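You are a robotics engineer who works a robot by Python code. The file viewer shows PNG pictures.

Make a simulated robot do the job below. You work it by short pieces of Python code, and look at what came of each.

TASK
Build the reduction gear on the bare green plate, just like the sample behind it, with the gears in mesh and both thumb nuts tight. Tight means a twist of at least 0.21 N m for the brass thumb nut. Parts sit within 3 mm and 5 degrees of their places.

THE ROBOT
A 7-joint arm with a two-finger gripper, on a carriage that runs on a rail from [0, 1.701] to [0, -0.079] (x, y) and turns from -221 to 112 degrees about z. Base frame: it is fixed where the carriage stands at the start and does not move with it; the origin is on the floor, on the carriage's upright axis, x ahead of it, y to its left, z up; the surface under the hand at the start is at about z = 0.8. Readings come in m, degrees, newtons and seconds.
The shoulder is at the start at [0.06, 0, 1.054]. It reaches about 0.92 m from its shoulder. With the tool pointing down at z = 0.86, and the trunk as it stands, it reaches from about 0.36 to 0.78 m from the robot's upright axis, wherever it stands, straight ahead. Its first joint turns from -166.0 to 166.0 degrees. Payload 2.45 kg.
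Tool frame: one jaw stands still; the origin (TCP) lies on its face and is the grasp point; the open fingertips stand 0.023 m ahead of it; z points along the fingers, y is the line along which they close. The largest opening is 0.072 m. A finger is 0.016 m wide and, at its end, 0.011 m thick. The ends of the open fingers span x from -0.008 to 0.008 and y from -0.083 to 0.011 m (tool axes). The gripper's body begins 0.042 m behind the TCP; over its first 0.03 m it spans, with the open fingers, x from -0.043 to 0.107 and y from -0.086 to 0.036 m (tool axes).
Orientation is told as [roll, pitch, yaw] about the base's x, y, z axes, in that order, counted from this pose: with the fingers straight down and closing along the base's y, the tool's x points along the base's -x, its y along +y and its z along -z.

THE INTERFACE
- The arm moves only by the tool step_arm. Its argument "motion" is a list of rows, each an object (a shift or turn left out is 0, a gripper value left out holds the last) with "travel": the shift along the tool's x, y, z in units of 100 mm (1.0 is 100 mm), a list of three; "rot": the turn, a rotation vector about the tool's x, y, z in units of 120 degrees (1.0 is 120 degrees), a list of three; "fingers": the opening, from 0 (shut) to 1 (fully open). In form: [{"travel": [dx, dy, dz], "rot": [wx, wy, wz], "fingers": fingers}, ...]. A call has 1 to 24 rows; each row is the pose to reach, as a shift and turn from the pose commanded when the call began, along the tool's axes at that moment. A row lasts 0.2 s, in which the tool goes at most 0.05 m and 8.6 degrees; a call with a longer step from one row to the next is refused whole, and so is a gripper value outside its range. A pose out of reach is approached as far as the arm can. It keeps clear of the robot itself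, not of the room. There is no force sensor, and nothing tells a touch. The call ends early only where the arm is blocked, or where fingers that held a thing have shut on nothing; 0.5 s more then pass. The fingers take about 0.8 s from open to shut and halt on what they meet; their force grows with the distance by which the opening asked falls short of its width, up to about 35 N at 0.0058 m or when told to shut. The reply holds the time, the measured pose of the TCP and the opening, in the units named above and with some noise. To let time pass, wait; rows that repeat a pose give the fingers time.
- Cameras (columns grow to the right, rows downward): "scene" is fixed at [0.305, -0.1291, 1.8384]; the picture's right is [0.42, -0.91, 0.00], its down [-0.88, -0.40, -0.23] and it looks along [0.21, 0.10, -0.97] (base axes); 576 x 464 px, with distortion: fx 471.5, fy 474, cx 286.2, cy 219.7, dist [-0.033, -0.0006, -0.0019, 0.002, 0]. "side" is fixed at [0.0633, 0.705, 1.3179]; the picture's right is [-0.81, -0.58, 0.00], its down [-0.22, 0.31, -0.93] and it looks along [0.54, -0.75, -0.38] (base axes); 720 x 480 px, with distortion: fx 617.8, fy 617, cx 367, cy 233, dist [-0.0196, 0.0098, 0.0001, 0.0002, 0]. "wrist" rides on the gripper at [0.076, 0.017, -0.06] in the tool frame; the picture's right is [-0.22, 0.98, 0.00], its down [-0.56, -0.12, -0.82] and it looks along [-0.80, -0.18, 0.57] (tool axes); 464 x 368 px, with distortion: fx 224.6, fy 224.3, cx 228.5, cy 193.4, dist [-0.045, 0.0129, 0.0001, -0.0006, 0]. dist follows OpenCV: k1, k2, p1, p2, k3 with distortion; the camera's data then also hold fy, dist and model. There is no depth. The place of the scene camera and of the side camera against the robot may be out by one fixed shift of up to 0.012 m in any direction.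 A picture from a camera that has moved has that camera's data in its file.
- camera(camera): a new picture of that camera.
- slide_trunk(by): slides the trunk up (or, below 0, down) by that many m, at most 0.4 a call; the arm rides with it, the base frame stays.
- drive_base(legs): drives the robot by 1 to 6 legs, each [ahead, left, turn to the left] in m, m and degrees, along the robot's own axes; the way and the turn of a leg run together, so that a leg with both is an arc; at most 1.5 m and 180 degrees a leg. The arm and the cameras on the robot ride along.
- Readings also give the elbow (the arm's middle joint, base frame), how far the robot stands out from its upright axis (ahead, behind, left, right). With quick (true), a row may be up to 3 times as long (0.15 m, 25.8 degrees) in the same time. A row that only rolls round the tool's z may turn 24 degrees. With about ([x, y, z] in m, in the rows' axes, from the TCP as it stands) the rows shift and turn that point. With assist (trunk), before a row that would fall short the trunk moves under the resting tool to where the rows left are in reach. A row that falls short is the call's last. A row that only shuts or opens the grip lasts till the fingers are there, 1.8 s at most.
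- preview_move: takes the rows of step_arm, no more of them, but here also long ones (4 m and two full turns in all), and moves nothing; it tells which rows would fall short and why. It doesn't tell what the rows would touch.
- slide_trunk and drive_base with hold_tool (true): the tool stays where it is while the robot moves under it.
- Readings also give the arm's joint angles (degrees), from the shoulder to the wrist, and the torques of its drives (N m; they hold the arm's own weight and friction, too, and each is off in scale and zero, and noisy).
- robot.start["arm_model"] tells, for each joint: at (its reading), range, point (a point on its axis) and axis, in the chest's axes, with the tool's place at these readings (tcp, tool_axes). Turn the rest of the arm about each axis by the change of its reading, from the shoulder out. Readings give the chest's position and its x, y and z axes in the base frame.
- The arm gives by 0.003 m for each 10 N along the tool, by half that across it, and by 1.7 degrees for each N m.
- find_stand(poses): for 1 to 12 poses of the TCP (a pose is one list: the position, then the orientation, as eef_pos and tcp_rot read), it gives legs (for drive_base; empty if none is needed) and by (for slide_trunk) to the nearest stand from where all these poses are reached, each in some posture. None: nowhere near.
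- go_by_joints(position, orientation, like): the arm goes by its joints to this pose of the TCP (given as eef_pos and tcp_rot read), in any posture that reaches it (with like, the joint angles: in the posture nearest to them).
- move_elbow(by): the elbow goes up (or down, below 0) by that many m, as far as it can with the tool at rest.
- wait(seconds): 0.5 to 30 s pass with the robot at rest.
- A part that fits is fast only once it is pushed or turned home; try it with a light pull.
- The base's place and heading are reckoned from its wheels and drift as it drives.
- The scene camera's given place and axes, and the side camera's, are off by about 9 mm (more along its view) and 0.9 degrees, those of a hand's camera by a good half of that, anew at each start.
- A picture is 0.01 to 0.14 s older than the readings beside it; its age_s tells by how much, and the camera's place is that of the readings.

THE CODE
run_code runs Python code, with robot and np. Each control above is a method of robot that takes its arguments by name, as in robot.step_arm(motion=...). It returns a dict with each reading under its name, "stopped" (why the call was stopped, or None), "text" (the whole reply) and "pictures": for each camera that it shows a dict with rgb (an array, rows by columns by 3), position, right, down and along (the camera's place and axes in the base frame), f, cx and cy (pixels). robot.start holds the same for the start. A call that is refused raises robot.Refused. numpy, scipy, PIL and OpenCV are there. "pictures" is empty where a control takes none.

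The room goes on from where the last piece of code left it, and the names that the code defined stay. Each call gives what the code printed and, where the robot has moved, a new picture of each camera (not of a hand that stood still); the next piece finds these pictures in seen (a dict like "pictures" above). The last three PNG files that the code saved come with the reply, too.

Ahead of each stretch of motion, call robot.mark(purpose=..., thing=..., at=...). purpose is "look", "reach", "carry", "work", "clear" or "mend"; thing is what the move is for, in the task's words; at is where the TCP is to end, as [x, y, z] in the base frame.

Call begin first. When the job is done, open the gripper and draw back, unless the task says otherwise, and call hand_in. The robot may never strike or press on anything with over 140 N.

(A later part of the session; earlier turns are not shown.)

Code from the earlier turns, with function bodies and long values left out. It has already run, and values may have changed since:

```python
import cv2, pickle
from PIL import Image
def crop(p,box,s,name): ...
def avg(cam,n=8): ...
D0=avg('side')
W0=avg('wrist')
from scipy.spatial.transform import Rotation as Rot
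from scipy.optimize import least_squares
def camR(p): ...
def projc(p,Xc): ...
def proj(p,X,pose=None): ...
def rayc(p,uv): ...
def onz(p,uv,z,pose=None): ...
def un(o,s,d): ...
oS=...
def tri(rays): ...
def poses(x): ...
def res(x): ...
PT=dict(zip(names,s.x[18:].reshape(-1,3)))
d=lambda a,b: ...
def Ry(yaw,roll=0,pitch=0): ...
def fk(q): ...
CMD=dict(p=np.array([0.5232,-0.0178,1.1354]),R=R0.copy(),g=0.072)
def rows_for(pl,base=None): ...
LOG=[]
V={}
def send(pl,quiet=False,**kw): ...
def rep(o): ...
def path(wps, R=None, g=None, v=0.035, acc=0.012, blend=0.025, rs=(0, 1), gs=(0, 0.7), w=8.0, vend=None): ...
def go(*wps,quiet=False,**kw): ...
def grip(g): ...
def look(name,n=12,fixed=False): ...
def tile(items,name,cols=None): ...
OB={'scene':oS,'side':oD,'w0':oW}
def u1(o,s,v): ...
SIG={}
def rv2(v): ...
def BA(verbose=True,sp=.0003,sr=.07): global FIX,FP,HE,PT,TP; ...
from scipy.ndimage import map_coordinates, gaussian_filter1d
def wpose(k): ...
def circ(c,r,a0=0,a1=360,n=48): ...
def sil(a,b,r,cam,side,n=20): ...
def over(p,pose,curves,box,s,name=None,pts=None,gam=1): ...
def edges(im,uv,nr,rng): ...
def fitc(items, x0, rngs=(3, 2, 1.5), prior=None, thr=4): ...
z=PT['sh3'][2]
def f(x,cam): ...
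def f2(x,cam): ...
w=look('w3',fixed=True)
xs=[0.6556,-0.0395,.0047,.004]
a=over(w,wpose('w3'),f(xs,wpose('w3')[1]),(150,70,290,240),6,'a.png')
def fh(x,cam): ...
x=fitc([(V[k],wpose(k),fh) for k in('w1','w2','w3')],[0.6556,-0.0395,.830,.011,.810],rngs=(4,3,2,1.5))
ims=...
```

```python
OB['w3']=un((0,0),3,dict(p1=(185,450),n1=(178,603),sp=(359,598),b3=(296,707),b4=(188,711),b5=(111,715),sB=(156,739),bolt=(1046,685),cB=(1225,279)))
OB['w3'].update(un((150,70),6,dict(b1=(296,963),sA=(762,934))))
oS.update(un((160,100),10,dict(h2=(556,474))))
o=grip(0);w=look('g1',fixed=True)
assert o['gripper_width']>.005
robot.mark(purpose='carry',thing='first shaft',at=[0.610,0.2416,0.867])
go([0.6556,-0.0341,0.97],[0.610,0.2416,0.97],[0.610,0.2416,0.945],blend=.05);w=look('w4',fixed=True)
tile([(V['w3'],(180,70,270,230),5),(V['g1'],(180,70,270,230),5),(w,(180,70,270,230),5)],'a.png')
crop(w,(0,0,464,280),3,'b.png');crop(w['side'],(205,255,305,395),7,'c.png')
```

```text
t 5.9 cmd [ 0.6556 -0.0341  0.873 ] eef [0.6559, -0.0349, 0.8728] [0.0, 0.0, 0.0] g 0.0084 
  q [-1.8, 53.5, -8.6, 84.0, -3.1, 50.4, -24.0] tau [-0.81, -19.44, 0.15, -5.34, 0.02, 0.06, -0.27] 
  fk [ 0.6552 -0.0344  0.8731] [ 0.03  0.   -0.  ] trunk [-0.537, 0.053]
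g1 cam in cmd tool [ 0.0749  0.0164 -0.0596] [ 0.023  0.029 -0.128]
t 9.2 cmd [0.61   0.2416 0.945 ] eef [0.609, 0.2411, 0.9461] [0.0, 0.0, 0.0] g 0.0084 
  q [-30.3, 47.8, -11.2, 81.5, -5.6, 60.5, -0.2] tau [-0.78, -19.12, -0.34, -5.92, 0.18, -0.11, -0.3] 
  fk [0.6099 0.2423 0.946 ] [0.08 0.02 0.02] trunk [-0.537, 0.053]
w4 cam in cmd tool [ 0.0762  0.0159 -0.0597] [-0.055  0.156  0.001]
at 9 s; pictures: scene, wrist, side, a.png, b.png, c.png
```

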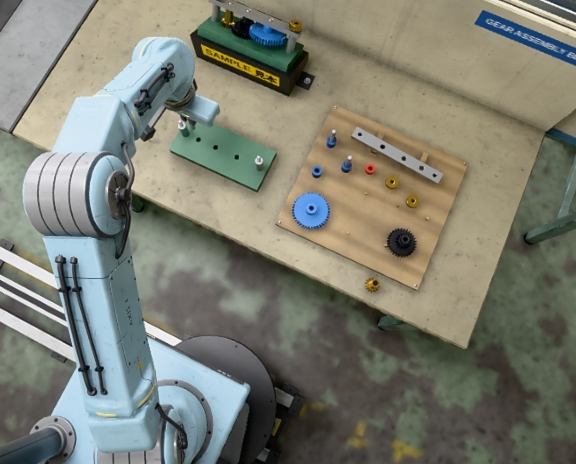

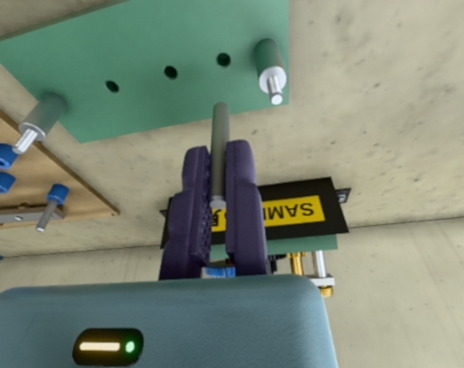

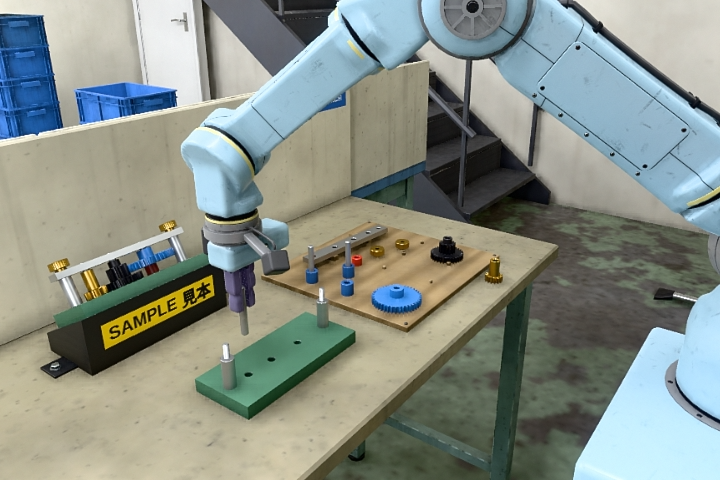

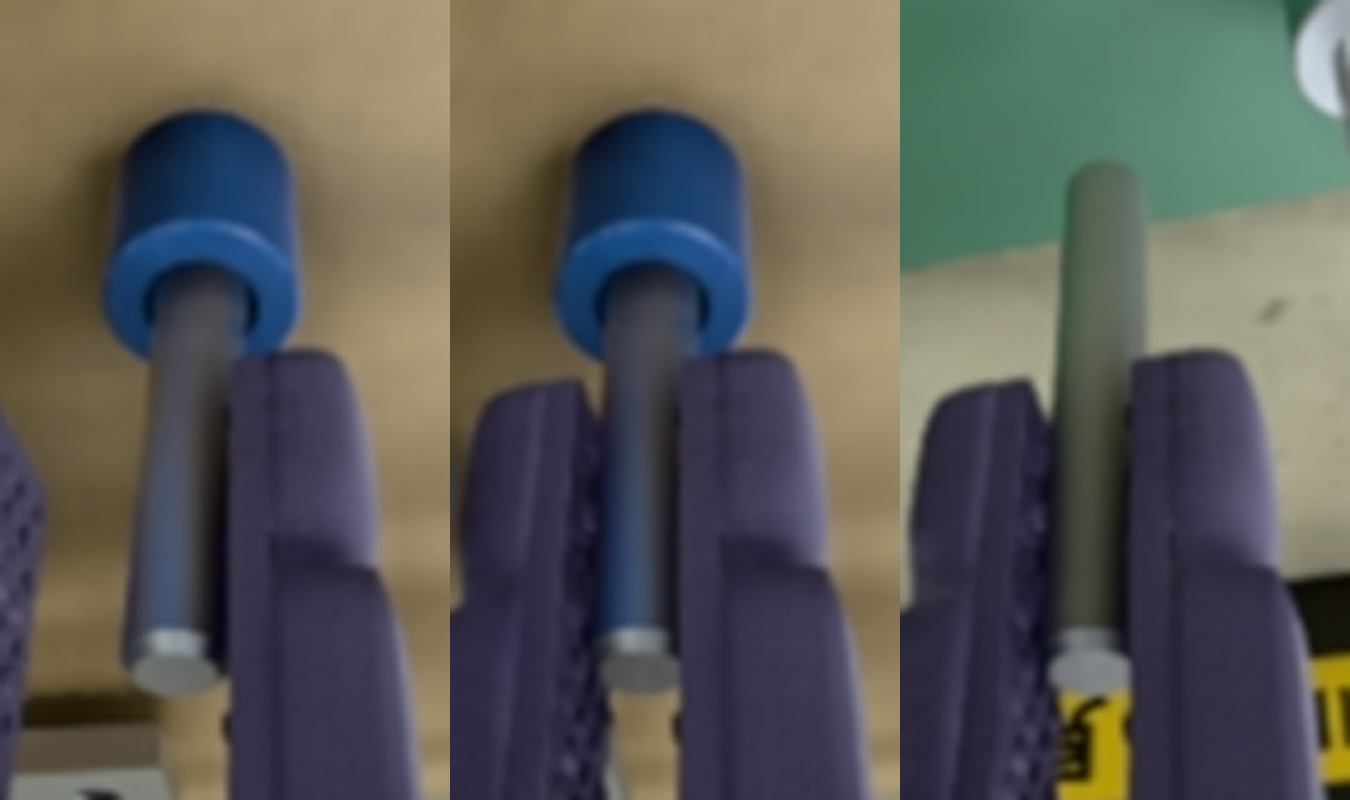

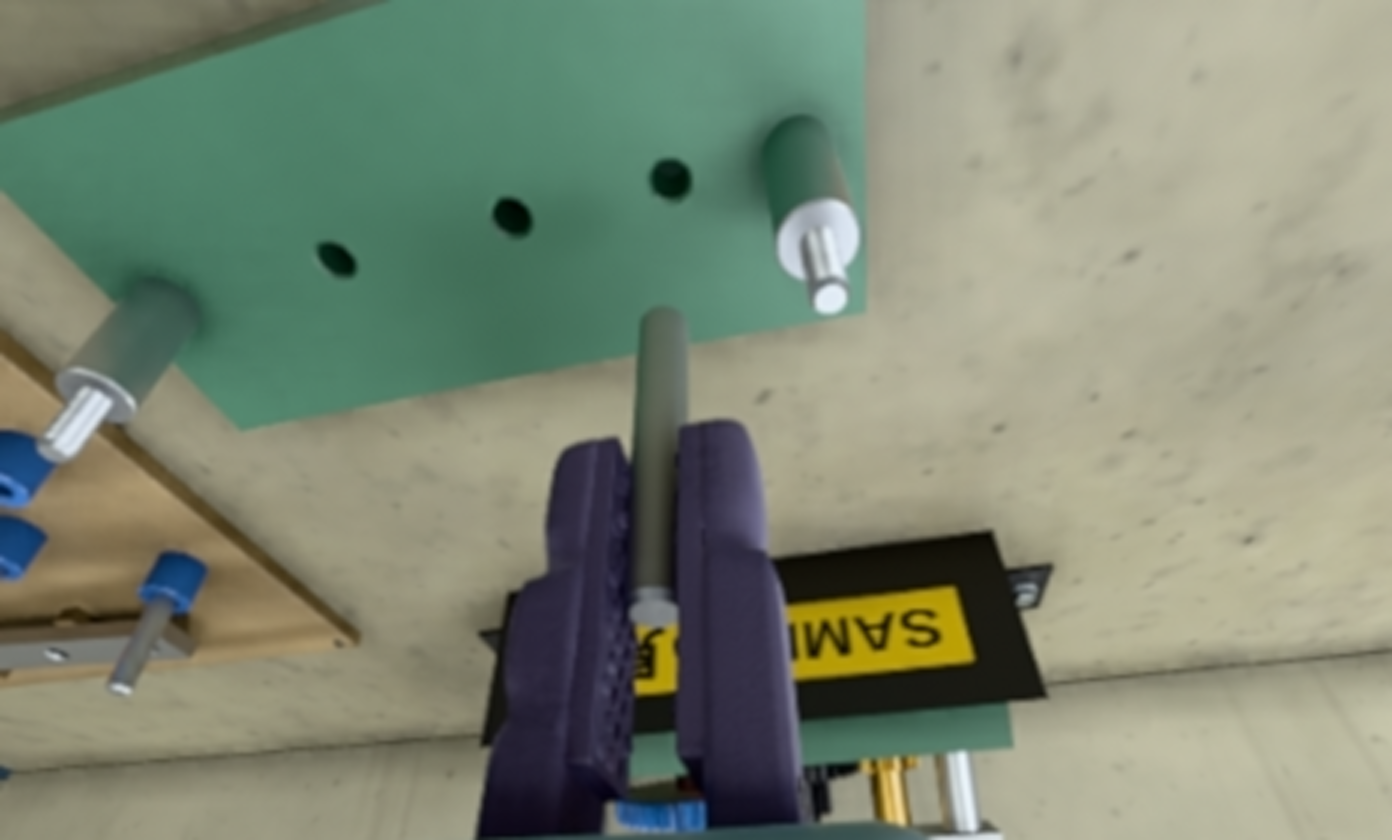

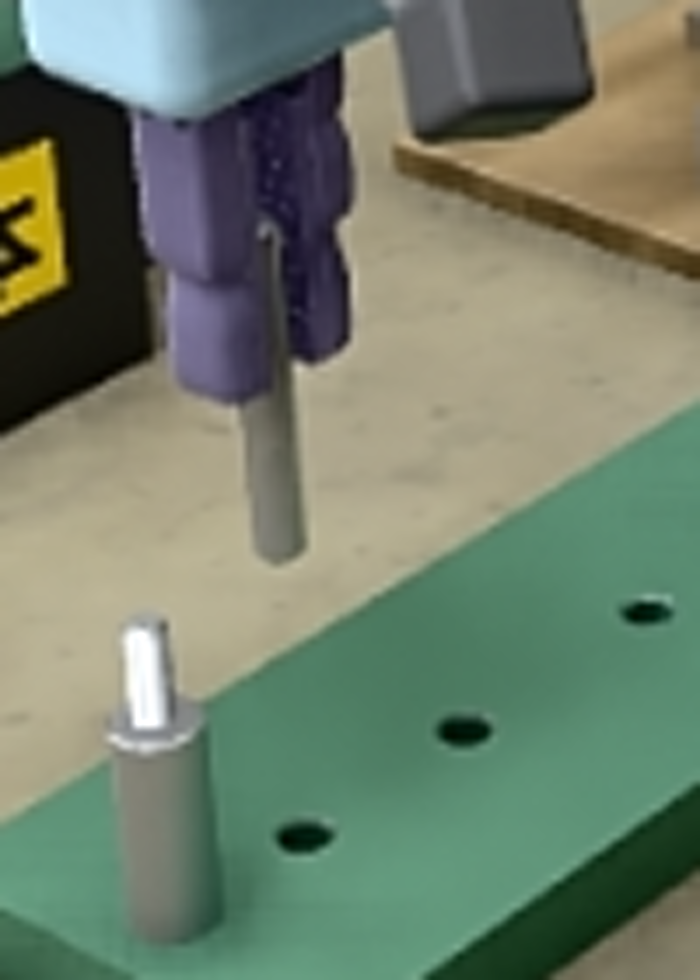

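```python
def holeuv(p,pose,h,r=.005,rngs=(4,2,1.5),a0=0,a1=360):
    x=fitc([(p,pose,lambda x,c:[circ([x[0],x[1],PT[h][2]],x[2],a0,a1)])],[*PT[h][:2],r],rngs=rngs)
    return proj(p,[x[0],x[1],PT[h][2]],pose)[0],x
OB['w4']=un((0,0),3,dict(cA=(866,312),cB=(242,431),t1=(829,298),u1=(818,240),u2=(96,396),sA=(340,641),b1=(56,656)))
for h in('h1','h2','h3'):
    for k,p in(('w4',V['w4']),('w0',W0),('side',D0),('scene',V['w4']['scene'])):
        OB[k][h],x=holeuv(p,wpose(k),h,rngs=(4,2,1.5) if k=='w4' else (1.5,1));SIG[k,h]=.15
        print(h,k,x,round(fitc.rms,2))
for k in OB:
    for n in('sh1','sh2','sh3','p1','p2','p3','p4','p5','bolt','t1','t2'): SIG[k,n]=.6
BA(verbose=['h1','h2','h3','t1','t2','u1','u2','cA','cB','sh1','sh2','sh3','sp','b1','b5','sA'])
```

```text
h1 w4 [0.61   0.2375 0.0052] 0.3
h1 w0 [0.61   0.2367 0.005 ] 0.14
h1 side [0.6096 0.2373 0.0051] 0.11
h1 scene [0.6094 0.2369 0.0052] 0.07
h2 w4 [0.6104 0.1933 0.005 ] 0.37
h2 w0 [0.61   0.1924 0.0049] 0.06
h2 side [0.61   0.1931 0.005 ] 0.12
h2 scene [0.6098 0.1927 0.0055] 0.07
h3 w4 [0.6106 0.1389 0.005 ] 0.28
h3 w0 [0.6103 0.1382 0.0049] 0.09
h3 side [0.6101 0.1387 0.0047] 0.18
h3 scene [0.6097 0.1383 0.0052] 0.13
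cost 215.47330666017672 396 HE [-0.135   0.4738 -0.2748] [ 0.0794  0.0173 -0.0583] sd [0.0927 0.0869 0.0722] [0.0005 0.0003 0.0005] finger [-0.0004 -0.      0.0008]
w0 drot [-0.02 -0.03  0.01] dp mm [0.1  0.04 0.08]
w1 drot [ 0.01 -0.01  0.01] dp mm [ 0.01  0.03 -0.09]
w2 drot [ 0.   -0.01 -0.01] dp mm [ 0.09  0.09 -0.05]
w3 drot [-0.03  0.02 -0.01] dp mm [-0.21 -0.31  0.12]
w4 drot [ 0.06  0.03 -0.  ] dp mm [-0.01  0.1  -0.04]
[[-0.2, -0.1], [0.2, -0.3], [0.1, 0.7], [0.1, 0.0], [-0.3, -0.1], [0.1, -0.7], [-0.2, 0.2], [-0.0, 0.1], [0.2, 0.2]]
h1 [0.6099 0.2381 0.8189] [0.6  0.44 0.62] {}
h2 [0.6102 0.1938 0.8189] [0.57 0.42 0.62] {}
h3 [0.6104 0.1394 0.8189] [0.54 0.42 0.62] {}
t1 [0.6097 0.2709 0.884 ] [0.64 0.46 0.7 ] {'w4': [0.6, -0.2]}
t2 [0.6103 0.0812 0.884 ] [0.5  0.42 0.7 ] {'w0': [0.6, -0.0]}
u1 [0.6097 0.2709 0.8627] [0.63 0.46 0.61] {}
u2 [0.6103 0.0812 0.8628] [0.49 0.42 0.6 ] {}
cA [0.6596 0.2879 0.819 ] [0.74 0.54 0.62] {'w0': [-0.9, 0.2]}
cB [0.6606 0.0645 0.819 ] [0.53 0.44 0.61] {'side': [-0.5, 0.6]}
sh1 [ 0.7357 -0.039   0.8778] [1.24 1.17 0.94] {}
sh2 [ 0.6962 -0.0939  0.8778] [0.96 0.74 0.94] {}
sh3 [ 0.6559 -0.039   0.8778] [0.72 0.46 0.94] {}
sp [ 0.7136 -0.1434  0.8253] [0.81 0.68 0.87] {}
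b1 [ 0.776  -0.0908  0.8312] [0.8  0.51 0.73] {'w4': [30.3, -1.7]}
b5 [ 0.7589 -0.2794  0.8312] [0.83 0.84 0.73] {}
sA [ 0.8225 -0.0115  0.8104] [0.82 0.54 0.73] {'w4': [-0.5, 1.1]}
at 9 s; pictures: none, as the robot has not moved
```

```python
def tpose(k): return TP[k] if k in TP else (V[k]['cmd']['R'],V[k]['cmd']['p'])
def shaftfit(k,show=True,sbox=None):
    R,t=tpose(k)
    # x: bottom dx,dy,dz ; top dx,dy,dz (base axes, from the TCP); radius
    def ends(x): return t+x[0:3],t+x[3:6]
    def fw(x,cam):
        a,b=ends(x);L=lambda u:a+(b-a)*u
        return [sil(L(.06),L(.6),x[6],cam,1),sil(L(.06),L(.33),x[6],cam,-1,12),circ(L(.02),x[6],110,220,14),circ(b,x[7],-70,50,14)]
    def fs(x,cam):
        a,b=ends(x);L=lambda u:a+(b-a)*u
        return [sil(L(.06),L(.4),x[6],cam,-1,10),sil(L(.06),L(.5),x[6],cam,1,10),circ(L(.012),x[6]-.0005,100,180,6)]
    x=fitc([(V[k],wpose(k),fw),(V[k]['side'],FIX['side'],fs)],[.0005,-.005,-.0635,.0005,-.004,.006,.0047,.0036],prior=[.003,.003,.002,.003,.003,.002,.001,.0005],thr=2)
    print('bottom',x[:3]*1e3,'top',x[3:6]*1e3,'r',x[6:]*1e3,'sd',(fitc.sd*1e3).round(2),fitc.rms)
    if show:
        u=proj(D0,t+[0,0,-.035],FIX['side'])[0].astype(int)
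        Image.fromarray(np.hstack([over(V[k],wpose(k),fw(x,wpose(k)[1]),(190,80,250,220),7,pts=fitc.pts[0]),over(V[k]['side'],FIX['side'],fs(x,FIX['side'][1]),(u[0]-25,u[1]-30,u[0]+25,u[1]+40),14,pts=fitc.pts[1])])).save('a.png')
    return x
xs=shaftfit('w4')
```

```text
bottom [  0.2531  -4.5321 -63.5987] top [ 1.3793 -4.6648  6.4987] r [4.8642 3.4154] sd [0.24 0.09 0.36 0.84 0.28 0.58 0.04 0.37] 0.24601396380901908
at 9 s; pictures: a.png
```

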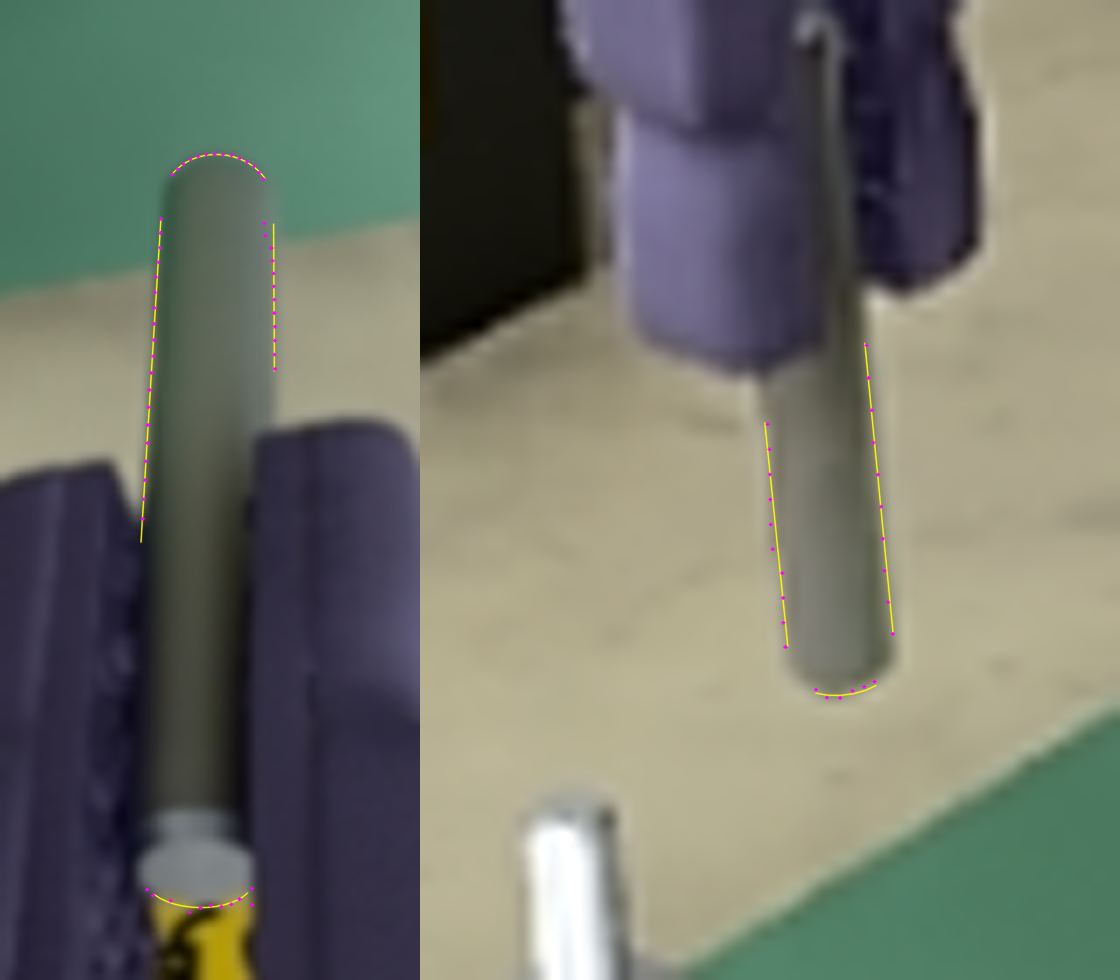

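```python
OB['w4']['b2']=OB['w4'].pop('b1');BA(verbose=['h1','h2','h3','b2'])
go([*(PT['h1'][:2]-xs[:2]),0.8858],v=.025);w=look('w5',fixed=True)
crop(w,(0,0,464,280),3,'b.png')
for h in('h1','h2','h3'):
    print(h,PT[h],holeuv(w,wpose('w5'),h,a0=0 if h!='h1' else 90,a1=360 if h!='h1' else 240)[1],fitc.rms)
x5=shaftfit('w5')
```

```text
cost 56.466537930439635 396 HE [-0.1595  0.4285 -0.2768] [ 0.0793  0.0173 -0.0581] sd [0.091  0.0841 0.0715] [0.0005 0.0003 0.0005] finger [-0.0004 -0.      0.0007]
w0 drot [-0.01 -0.02  0.02] dp mm [0.07 0.06 0.12]
w1 drot [ 0.01 -0.    0.02] dp mm [-0.01  0.05 -0.11]
w2 drot [ 0.01 -0.01  0.01] dp mm [ 0.09  0.09 -0.09]
w3 drot [-0.01  0.04 -0.01] dp mm [-0.15 -0.28  0.04]
w4 drot [ 0.01 -0.   -0.03] dp mm [-0.01  0.04  0.05]
[[-0.2, -0.1], [0.2, -0.3], [0.2, 0.7], [0.1, 0.0], [-0.3, -0.1], [0.1, -0.7], [-0.2, 0.3], [-0.1, 0.1], [0.2, 0.2]]
h1 [0.6101 0.2378 0.819 ] [0.6  0.42 0.62] {}
h2 [0.6104 0.1935 0.819 ] [0.57 0.4  0.61] {}
h3 [0.6105 0.1391 0.819 ] [0.53 0.4  0.61] {}
b2 [ 0.7713 -0.1491  0.8307] [0.74 0.64 0.71] {}
t 10.6 cmd [0.6099 0.2423 0.8858] eef [0.6092, 0.2423, 0.8874] [0.0, 0.0, 0.0] g 0.0084 
  q [-29.7, 52.9, -10.1, 82.7, -2.6, 52.9, 1.6] tau [-0.74, -19.24, -0.21, -5.7, 0.07, -0.09, -0.27] 
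  fk [0.61   0.2423 0.8863] [ 0.04 -0.02 -0.04] trunk [-0.537, 0.053]
w5 cam in cmd tool [ 0.0767  0.0163 -0.0593] [-0.127  0.138  0.054]
h1 [0.6101 0.2378 0.819 ] [0.6111 0.2375 0.0059] 0.0606382628300739
h2 [0.6104 0.1935 0.819 ] [0.6106 0.1936 0.005 ] 0.3988873900793131
h3 [0.6105 0.1391 0.819 ] [0.6108 0.1391 0.0049] 0.27275798153934006
bottom [ -0.4768  -4.443  -63.1235] top [-3.3117 -3.579   8.8977] r [4.6424 3.6169] sd [0.26 0.1  0.38 0.93 0.29 0.63 0.04 0.28] 0.28262674975127605
at 11 s; pictures: scene, wrist, side, b.png, a.png
```

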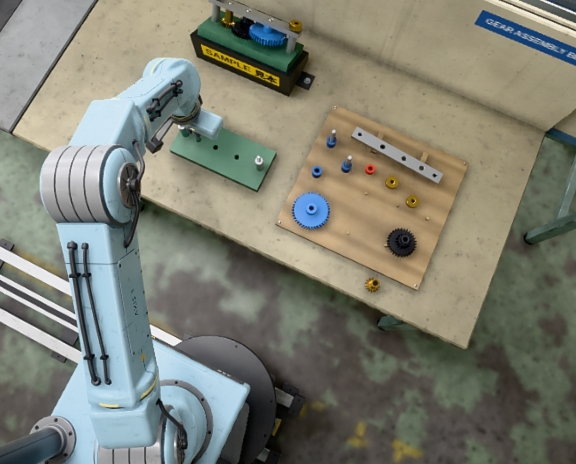

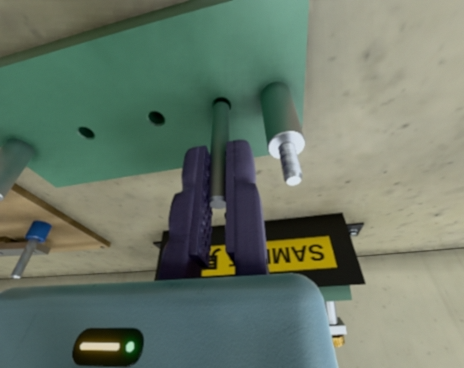

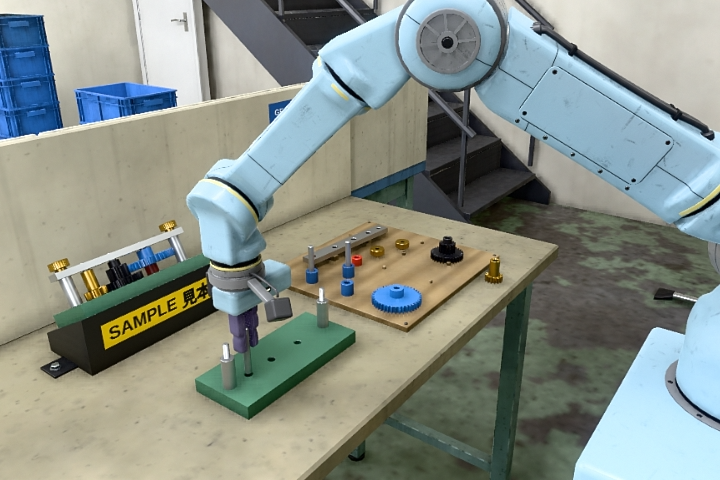

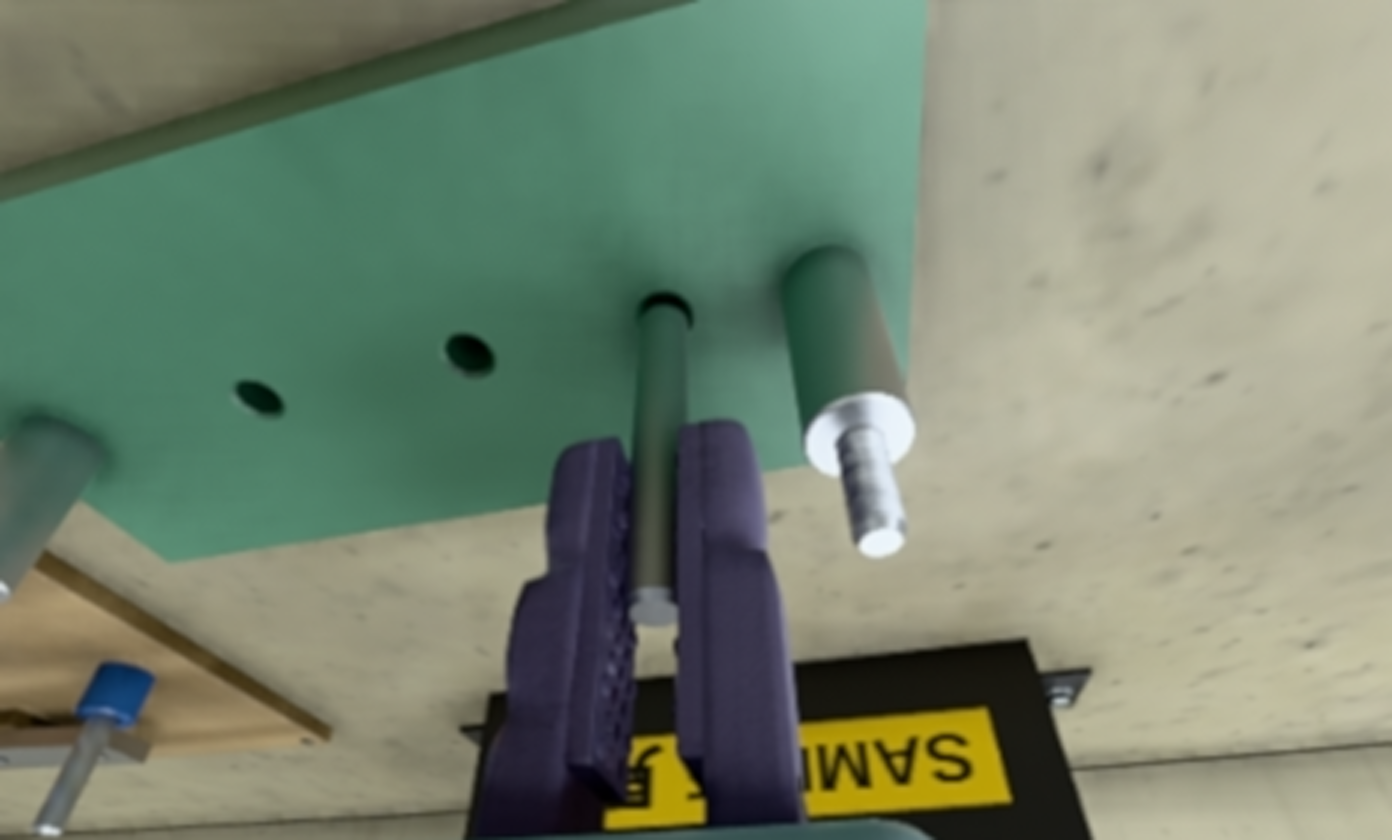

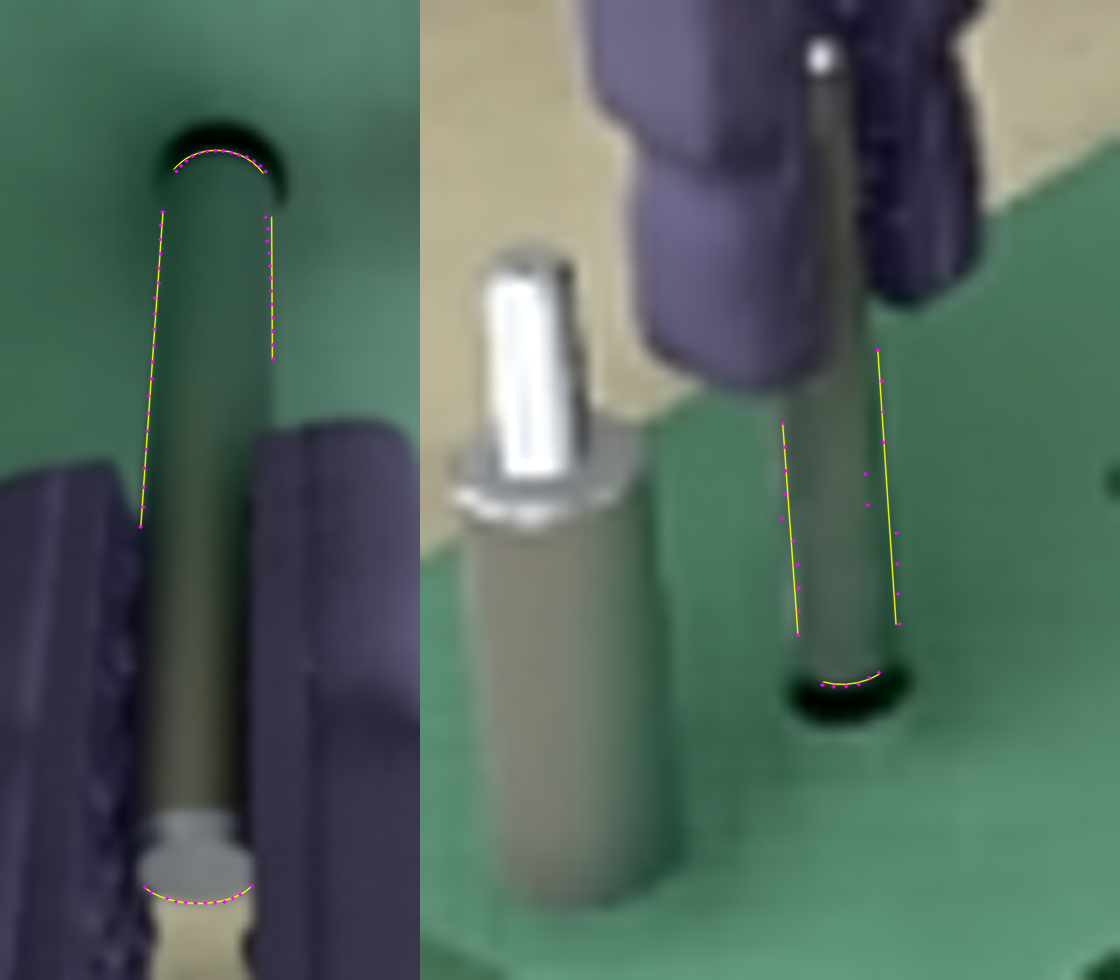

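```python
def jac(q):
    q=np.array(q,float);p,R=fk(q);J=np.zeros((6,7))
    for i in range(7):
        d=q.copy();d[i]+=.01;p2,R2=fk(d);J[:3,i]=(p2-p)/np.radians(.01);J[3:,i]=Rot.from_matrix(R2@R.T).as_rotvec()/np.radians(.01)
    return J
def force(o,base):
    J=jac(o['joint angles'])[:3];w=1/np.array([.4,.4,.3,.25,.08,.08,.05])
    return -np.linalg.lstsq(J.T*w[:,None],(np.array(o['joint torques'])-np.array(base['joint torques']))*w,rcond=None)[0]
def down(zs,lim=5,base=None,v=.005,xy=None):
    base=base or LOG[-1]['out']
    for z in zs:
        o=go([*(CMD['p'][:2] if xy is None else xy),z],v=v,quiet=True);F=force(o,base)
        print('z',z,'eef',o['eef_pos'],o['tcp_rot'],'fk',fk(o['joint angles'])[0]+[0,0,1.054],'g',o['gripper_width'],'F on tool',F.round(1))
        if abs(F[2])>lim or o['stopped']: return False
    return True
b0=LOG[-1]['out']
down([.877,.869,.866],base=b0);w=look('w6',fixed=True)
tile([(V['w5'],(180,70,270,230),5),(w,(180,70,270,230),5),(w['side'],(215,305,285,395),9)],'a.png')
```

```text
z 0.877 eef [0.6093, 0.2434, 0.876] [0.0, 0.0, 0.0] fk [0.6098 0.2425 0.8767] g 0.0084 F on tool [ 0.1 -0.2 -1.1]
z 0.869 eef [0.6108, 0.242, 0.8683] [0.0, 0.0, 0.0] fk [0.6099 0.2419 0.8693] g 0.0084 F on tool [-0.1  0.1  0.2]
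z 0.866 eef [0.6091, 0.2425, 0.8677] [0.0, 0.0, 0.0] fk [0.6105 0.242  0.8677] g 0.0084 F on tool [-0.9  0.2  3.9]
w6 cam in cmd tool [ 0.077   0.0178 -0.0611] [-0.049  0.073  0.071]
at 13 s; pictures: scene, wrist, side, a.png
```

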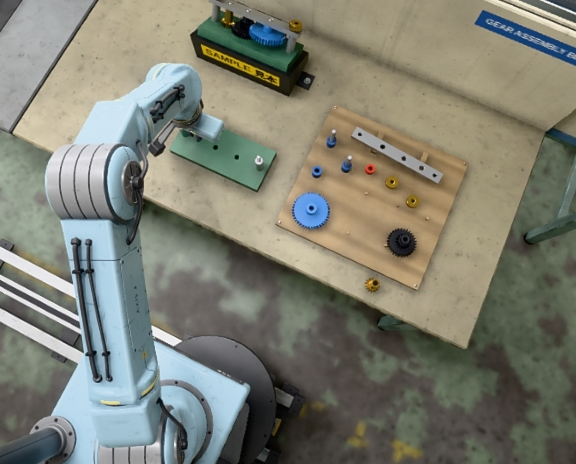

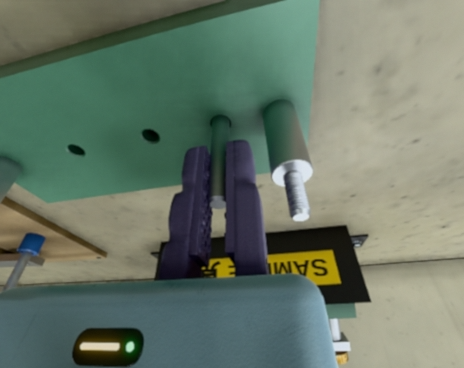

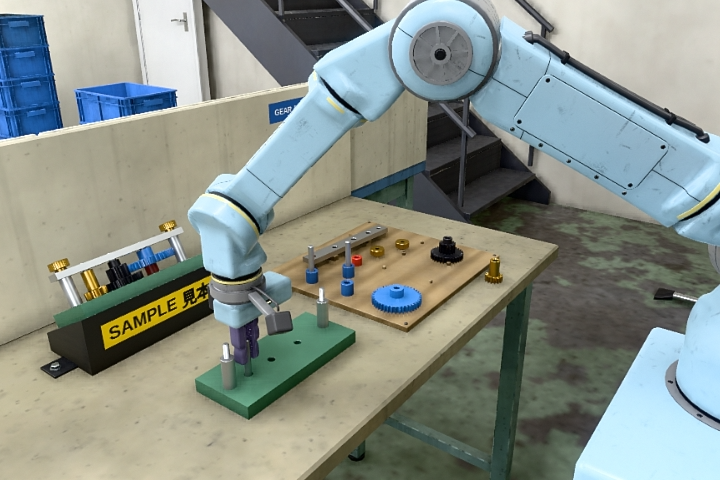

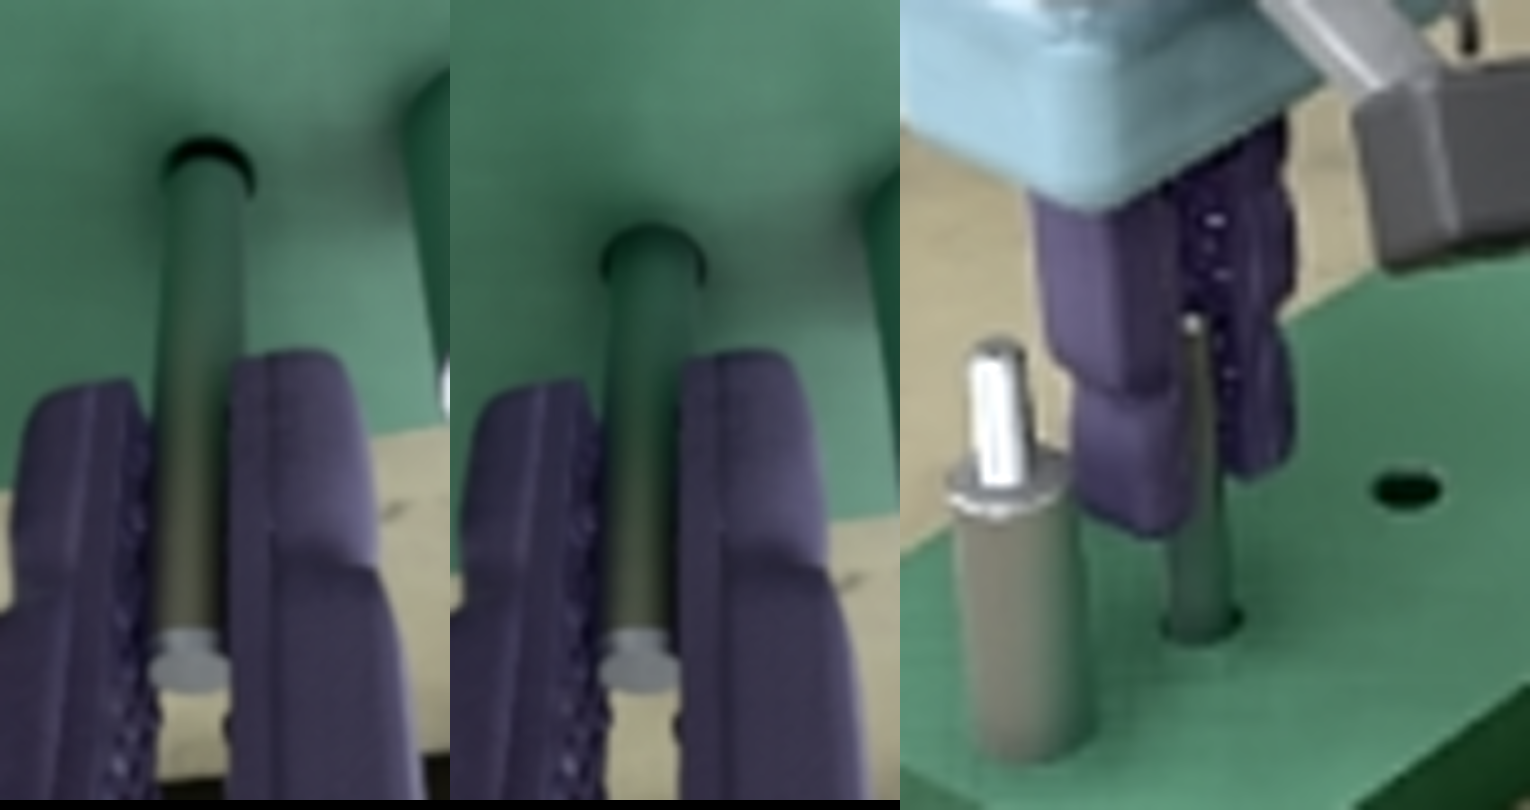

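```python
robot.mark(purpose='work',thing='first shaft',at=[0.6099,0.2423,0.8677])
down([.863],base=b0,lim=30);w=look('w7',fixed=True)
for k in('w6','w7'):
    for h in('h2','h3'): print(k,h,holeuv(V[k],wpose(k),h,rngs=(5,3,2,1.5))[0])
tile([(D0,(40,210,200,320),9)],'a.png')
```

```text
z 0.863 eef [0.6091, 0.2425, 0.8677] [0.0, -0.1, 0.0] fk [0.6105 0.2422 0.8677] g 0.0084 F on tool [-1.8 -0.2  8.7]
w7 cam in cmd tool [ 0.0772  0.0178 -0.0639] [-0.047  0.008  0.083]
w6 h2 [150.1566 135.184 ]
w6 h3 [ 75.7572 149.5417]
w7 h2 [150.3031 135.4045]
w7 h3 [ 75.7506 149.6374]
at 13 s; pictures: scene, wrist, side, a.png
```

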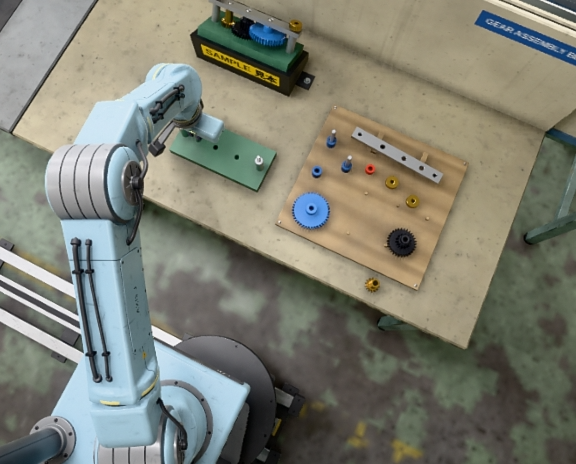

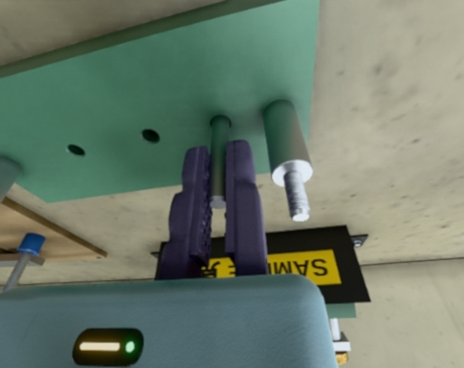

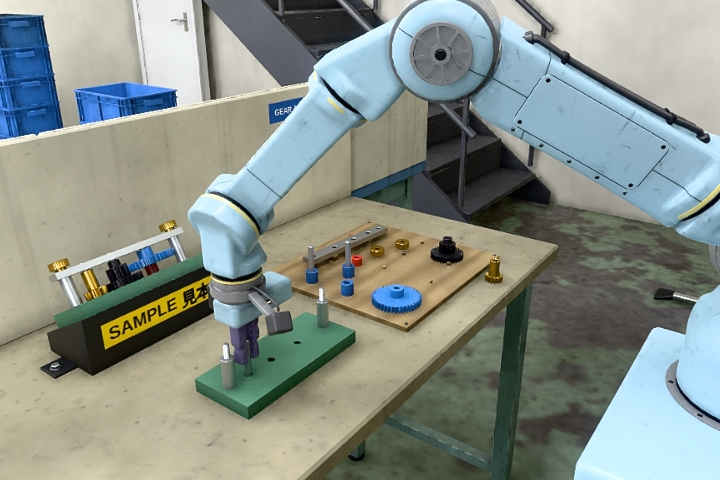

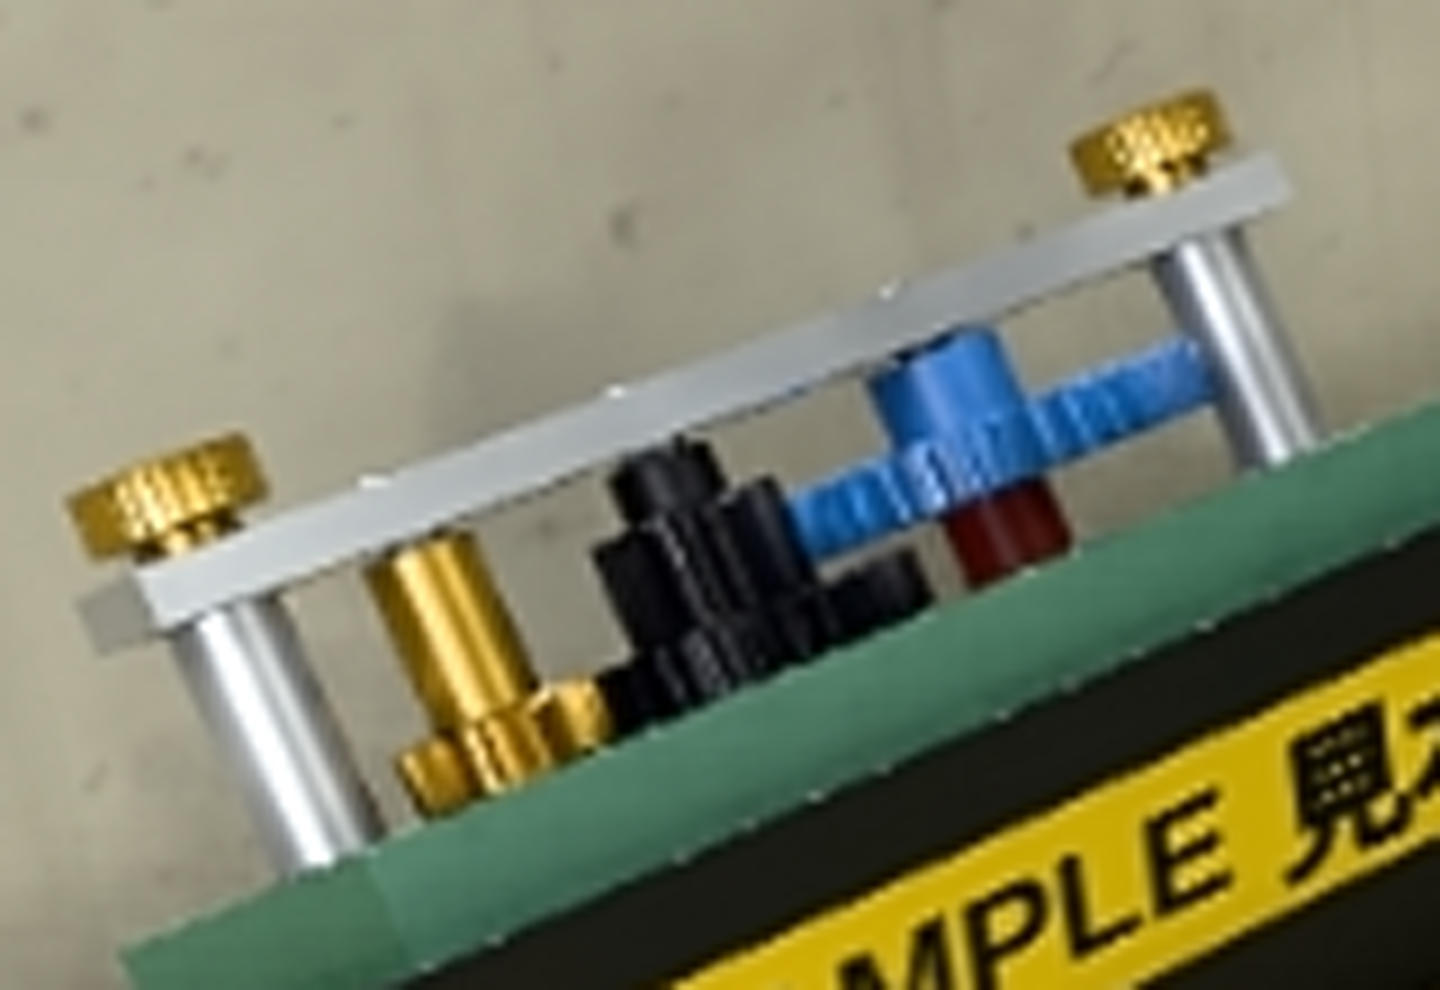

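```python
def here(dx=0,dy=0,dz=0,z=None):
    p=CMD['p']+[dx,dy,dz]
    if z is not None:p[2]=z
    return p
for n,ks in(('sh1',('w1','w4','w5')),('sh2',('w0','w1','w2'))):
    x=fitc([(V[k],wpose(k),fh) for k in ks],[*PT[n][:2],.830,.011,.8097],prior=[.003,.003,.0001,.0002,.0001]);print(n,PT[n],x,fitc.sd*1000,fitc.rms)
robot.mark(purpose='clear',thing='first shaft',at=[0.6099,0.2435,0.92])
send([(here(z=.867),CMD['R'],None),(here(z=.867),CMD['R'],.022)],quiet=True)
robot.mark(purpose='reach',thing='second shaft',at=[0.736,-0.034,0.873])
go(here(dy=.0012,z=.875),here(dy=.0012,z=.94),[0.736,-0.033,0.95],[0.736,-0.033,0.915],blend=.035);w=look('w8',fixed=True)
x=fitc([(w,wpose('w8'),fh)],[*PT['sh1'][:2],.830,.011,.8097],prior=[.003,.003,.0001,.0002,.0001]);print(x,fitc.sd*1000,fitc.rms)
def ftop(x,cam): return [circ([x[0],x[1],.8793],.0036,-80,60,14),sil([x[0],x[1],.855],[x[0],x[1],.875],.0048,cam,1),sil([x[0],x[1],.855],[x[0],x[1],.875],.0048,cam,-1)]
x2=fitc([(w,wpose('w8'),ftop)],x[:2]);print(x2)
print('first',fitc([(V['w2'],wpose('w2'),ftop)],[.6562,-.0392]))
over(w,wpose('w8'),fh(x,None)+ftop(x2,wpose('w8')[1]),(170,40,270,170),7,'a.png',pts=fitc.pts[0]);crop(w['side'],(205,305,305,395),8,'c.png')
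```

```text
sh1 [ 0.7359 -0.0392  0.8777] [ 0.7361 -0.039   0.8309  0.0109  0.8109] [0.1498 0.1052 0.0904 0.0981 0.0924] 0.49129052898467435
sh2 [ 0.6963 -0.0941  0.8777] [ 0.6965 -0.0943  0.83    0.011   0.8105] [0.1342 0.0651 0.1047 0.0793 0.1775] 0.36445540291383816
t 16.9 cmd [ 0.736 -0.033  0.915] eef [0.7358, -0.0342, 0.9139] [0.0, 0.0, 0.0] g 0.0227 
  q [-1.0, 61.3, -9.0, 57.4, -11.4, 73.0, -27.8] tau [-0.84, -21.75, 0.04, -6.35, 0.1, -0.19, -0.29] 
  fk [ 0.7357 -0.0336  0.9147] [-0.02  0.11 -0.08] trunk [-0.537, 0.053]
w8 cam in cmd tool [ 0.0755  0.0162 -0.059 ] [-0.013  0.151  0.109]
[ 0.7358 -0.0393  0.8299  0.0111  0.8098] [0.0915 0.0455 0.1121 0.0626 0.1141] 0.29863727595390155
[ 0.7356 -0.0394]
first [ 0.6562 -0.0395]
at 17 s; pictures: scene, wrist, side, a.png, c.png
```

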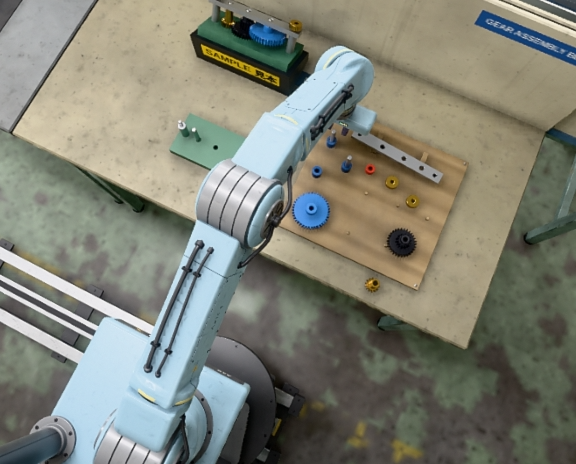

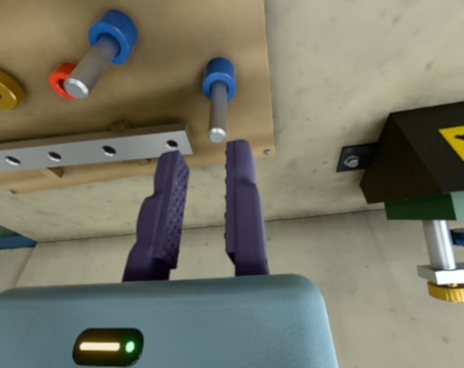

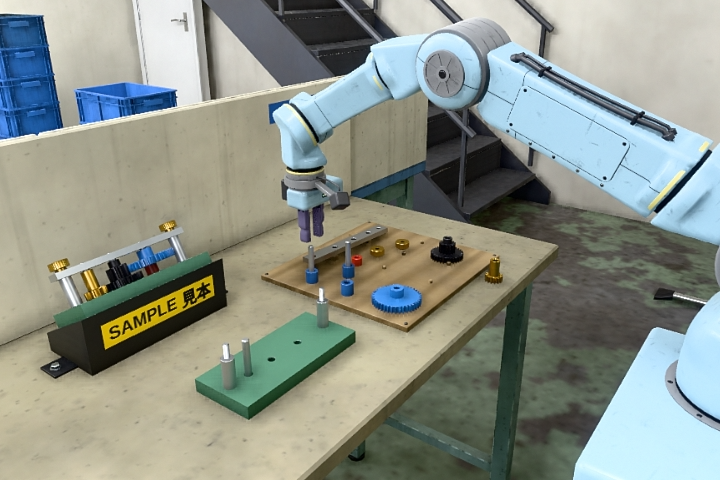

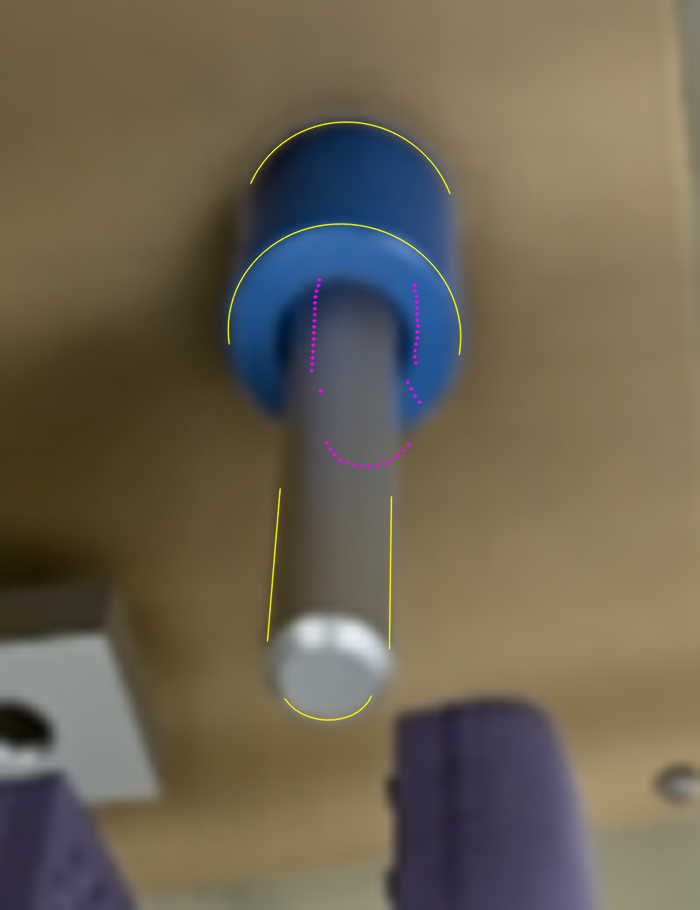

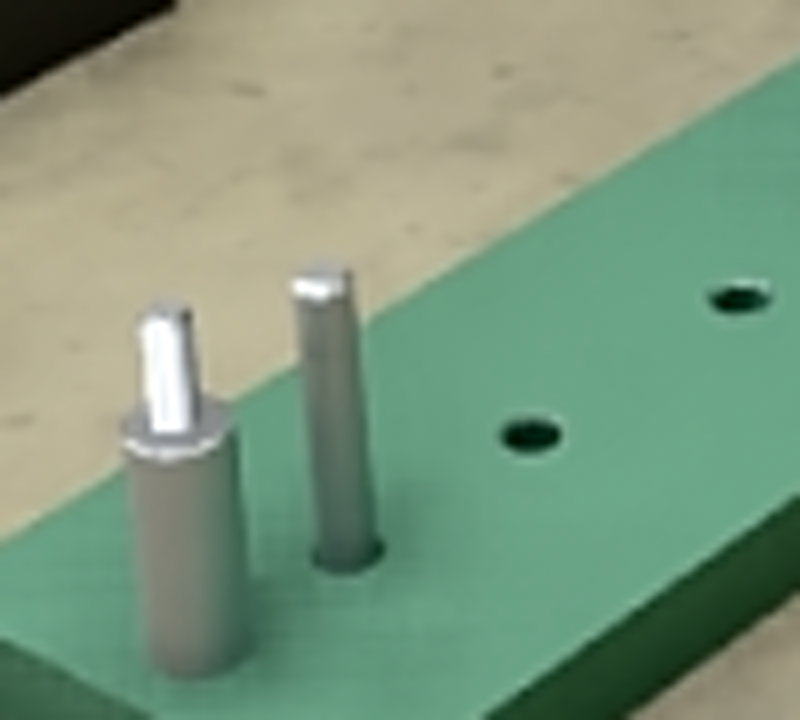

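```python
go([0.7352,-0.0342,0.873],v=.02)
o=grip(0);w=look('g2');assert o['gripper_width']>.005
T=PT['h2'][:2]-xs[:2]
robot.mark(purpose='carry',thing='second shaft',at=[*T,0.8677])
go(here(z=.968),[*T,.968],[*T,.8865],blend=.05);w=look('w9',fixed=True)
def chk(k,h):
    w=V[k];R,t=tpose(k);u=proj(D0,PT[h],FIX['side'])[0].astype(int)
    def cs(cam): return [sil(t+xs[:3],t+xs[:3]+[0,0,.035],.0048,cam,s) for s in(1,-1)]+[circ(t+xs[:3]+[0,0,.0014],.00486,90,240),circ(t+xs[3:6],xs[7],-70,50),circ(PT[h],.0052,80,250)]
    Image.fromarray(np.hstack([over(w,wpose(k),cs(wpose(k)[1]),(190,80,250,220),7),over(w['side'],FIX['side'],cs(FIX['side'][1]),(u[0]-25,u[1]-55,u[0]+25,u[1]+15),14)])).save('a.png')
chk('w9','h2');print(PT['h3'],holeuv(w,wpose('w9'),'h3')[1])
```

```text
t 18.2 cmd [ 0.7352 -0.0342  0.873 ] eef [0.7363, -0.0328, 0.872] [0.0, 0.0, 0.0] g 0.0227 
  q [-0.7, 64.5, -8.4, 58.1, -9.8, 68.0, -26.2] tau [-0.61, -22.5, -0.05, -6.5, 0.15, -0.17, -0.33] 
  fk [ 0.7357 -0.0348  0.873 ] [-0.1  -0.03 -0.09] trunk [-0.537, 0.053]
t 18.9 cmd [ 0.7352 -0.0342  0.873 ] eef [0.7363, -0.0328, 0.872] [-0.1, 0.0, 0.0] g 0.0085 
  q [-0.7, 64.5, -8.4, 58.2, -9.8, 68.0, -26.2] tau [-0.48, -21.46, 0.29, -6.3, 0.07, -0.08, -0.32] 
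  fk [ 0.7352 -0.0348  0.8725] [-0.09  0.07 -0.11] trunk [-0.537, 0.053]
g2 cam in cmd tool [ 0.0761  0.0179 -0.0584] [-0.002  0.062  0.061]
t 22.3 cmd [0.6101 0.198  0.8865] eef [0.6088, 0.1982, 0.8855] [0.0, 0.0, 0.0] g 0.0085 
  q [-25.6, 50.9, -9.4, 87.1, -2.4, 49.9, -1.3] tau [-0.49, -19.54, -0.14, -5.28, 0.13, -0.06, -0.31] 
  fk [0.6098 0.1983 0.8871] [-0.02 -0.04 -0.04] trunk [-0.537, 0.053]
w9 cam in cmd tool [ 0.0765  0.017  -0.06  ] [-0.021  0.019 -0.007]
[0.6105 0.1391 0.819 ] [0.6112 0.1386 0.005 ]
at 22 s; pictures: scene, wrist, side, a.png
```

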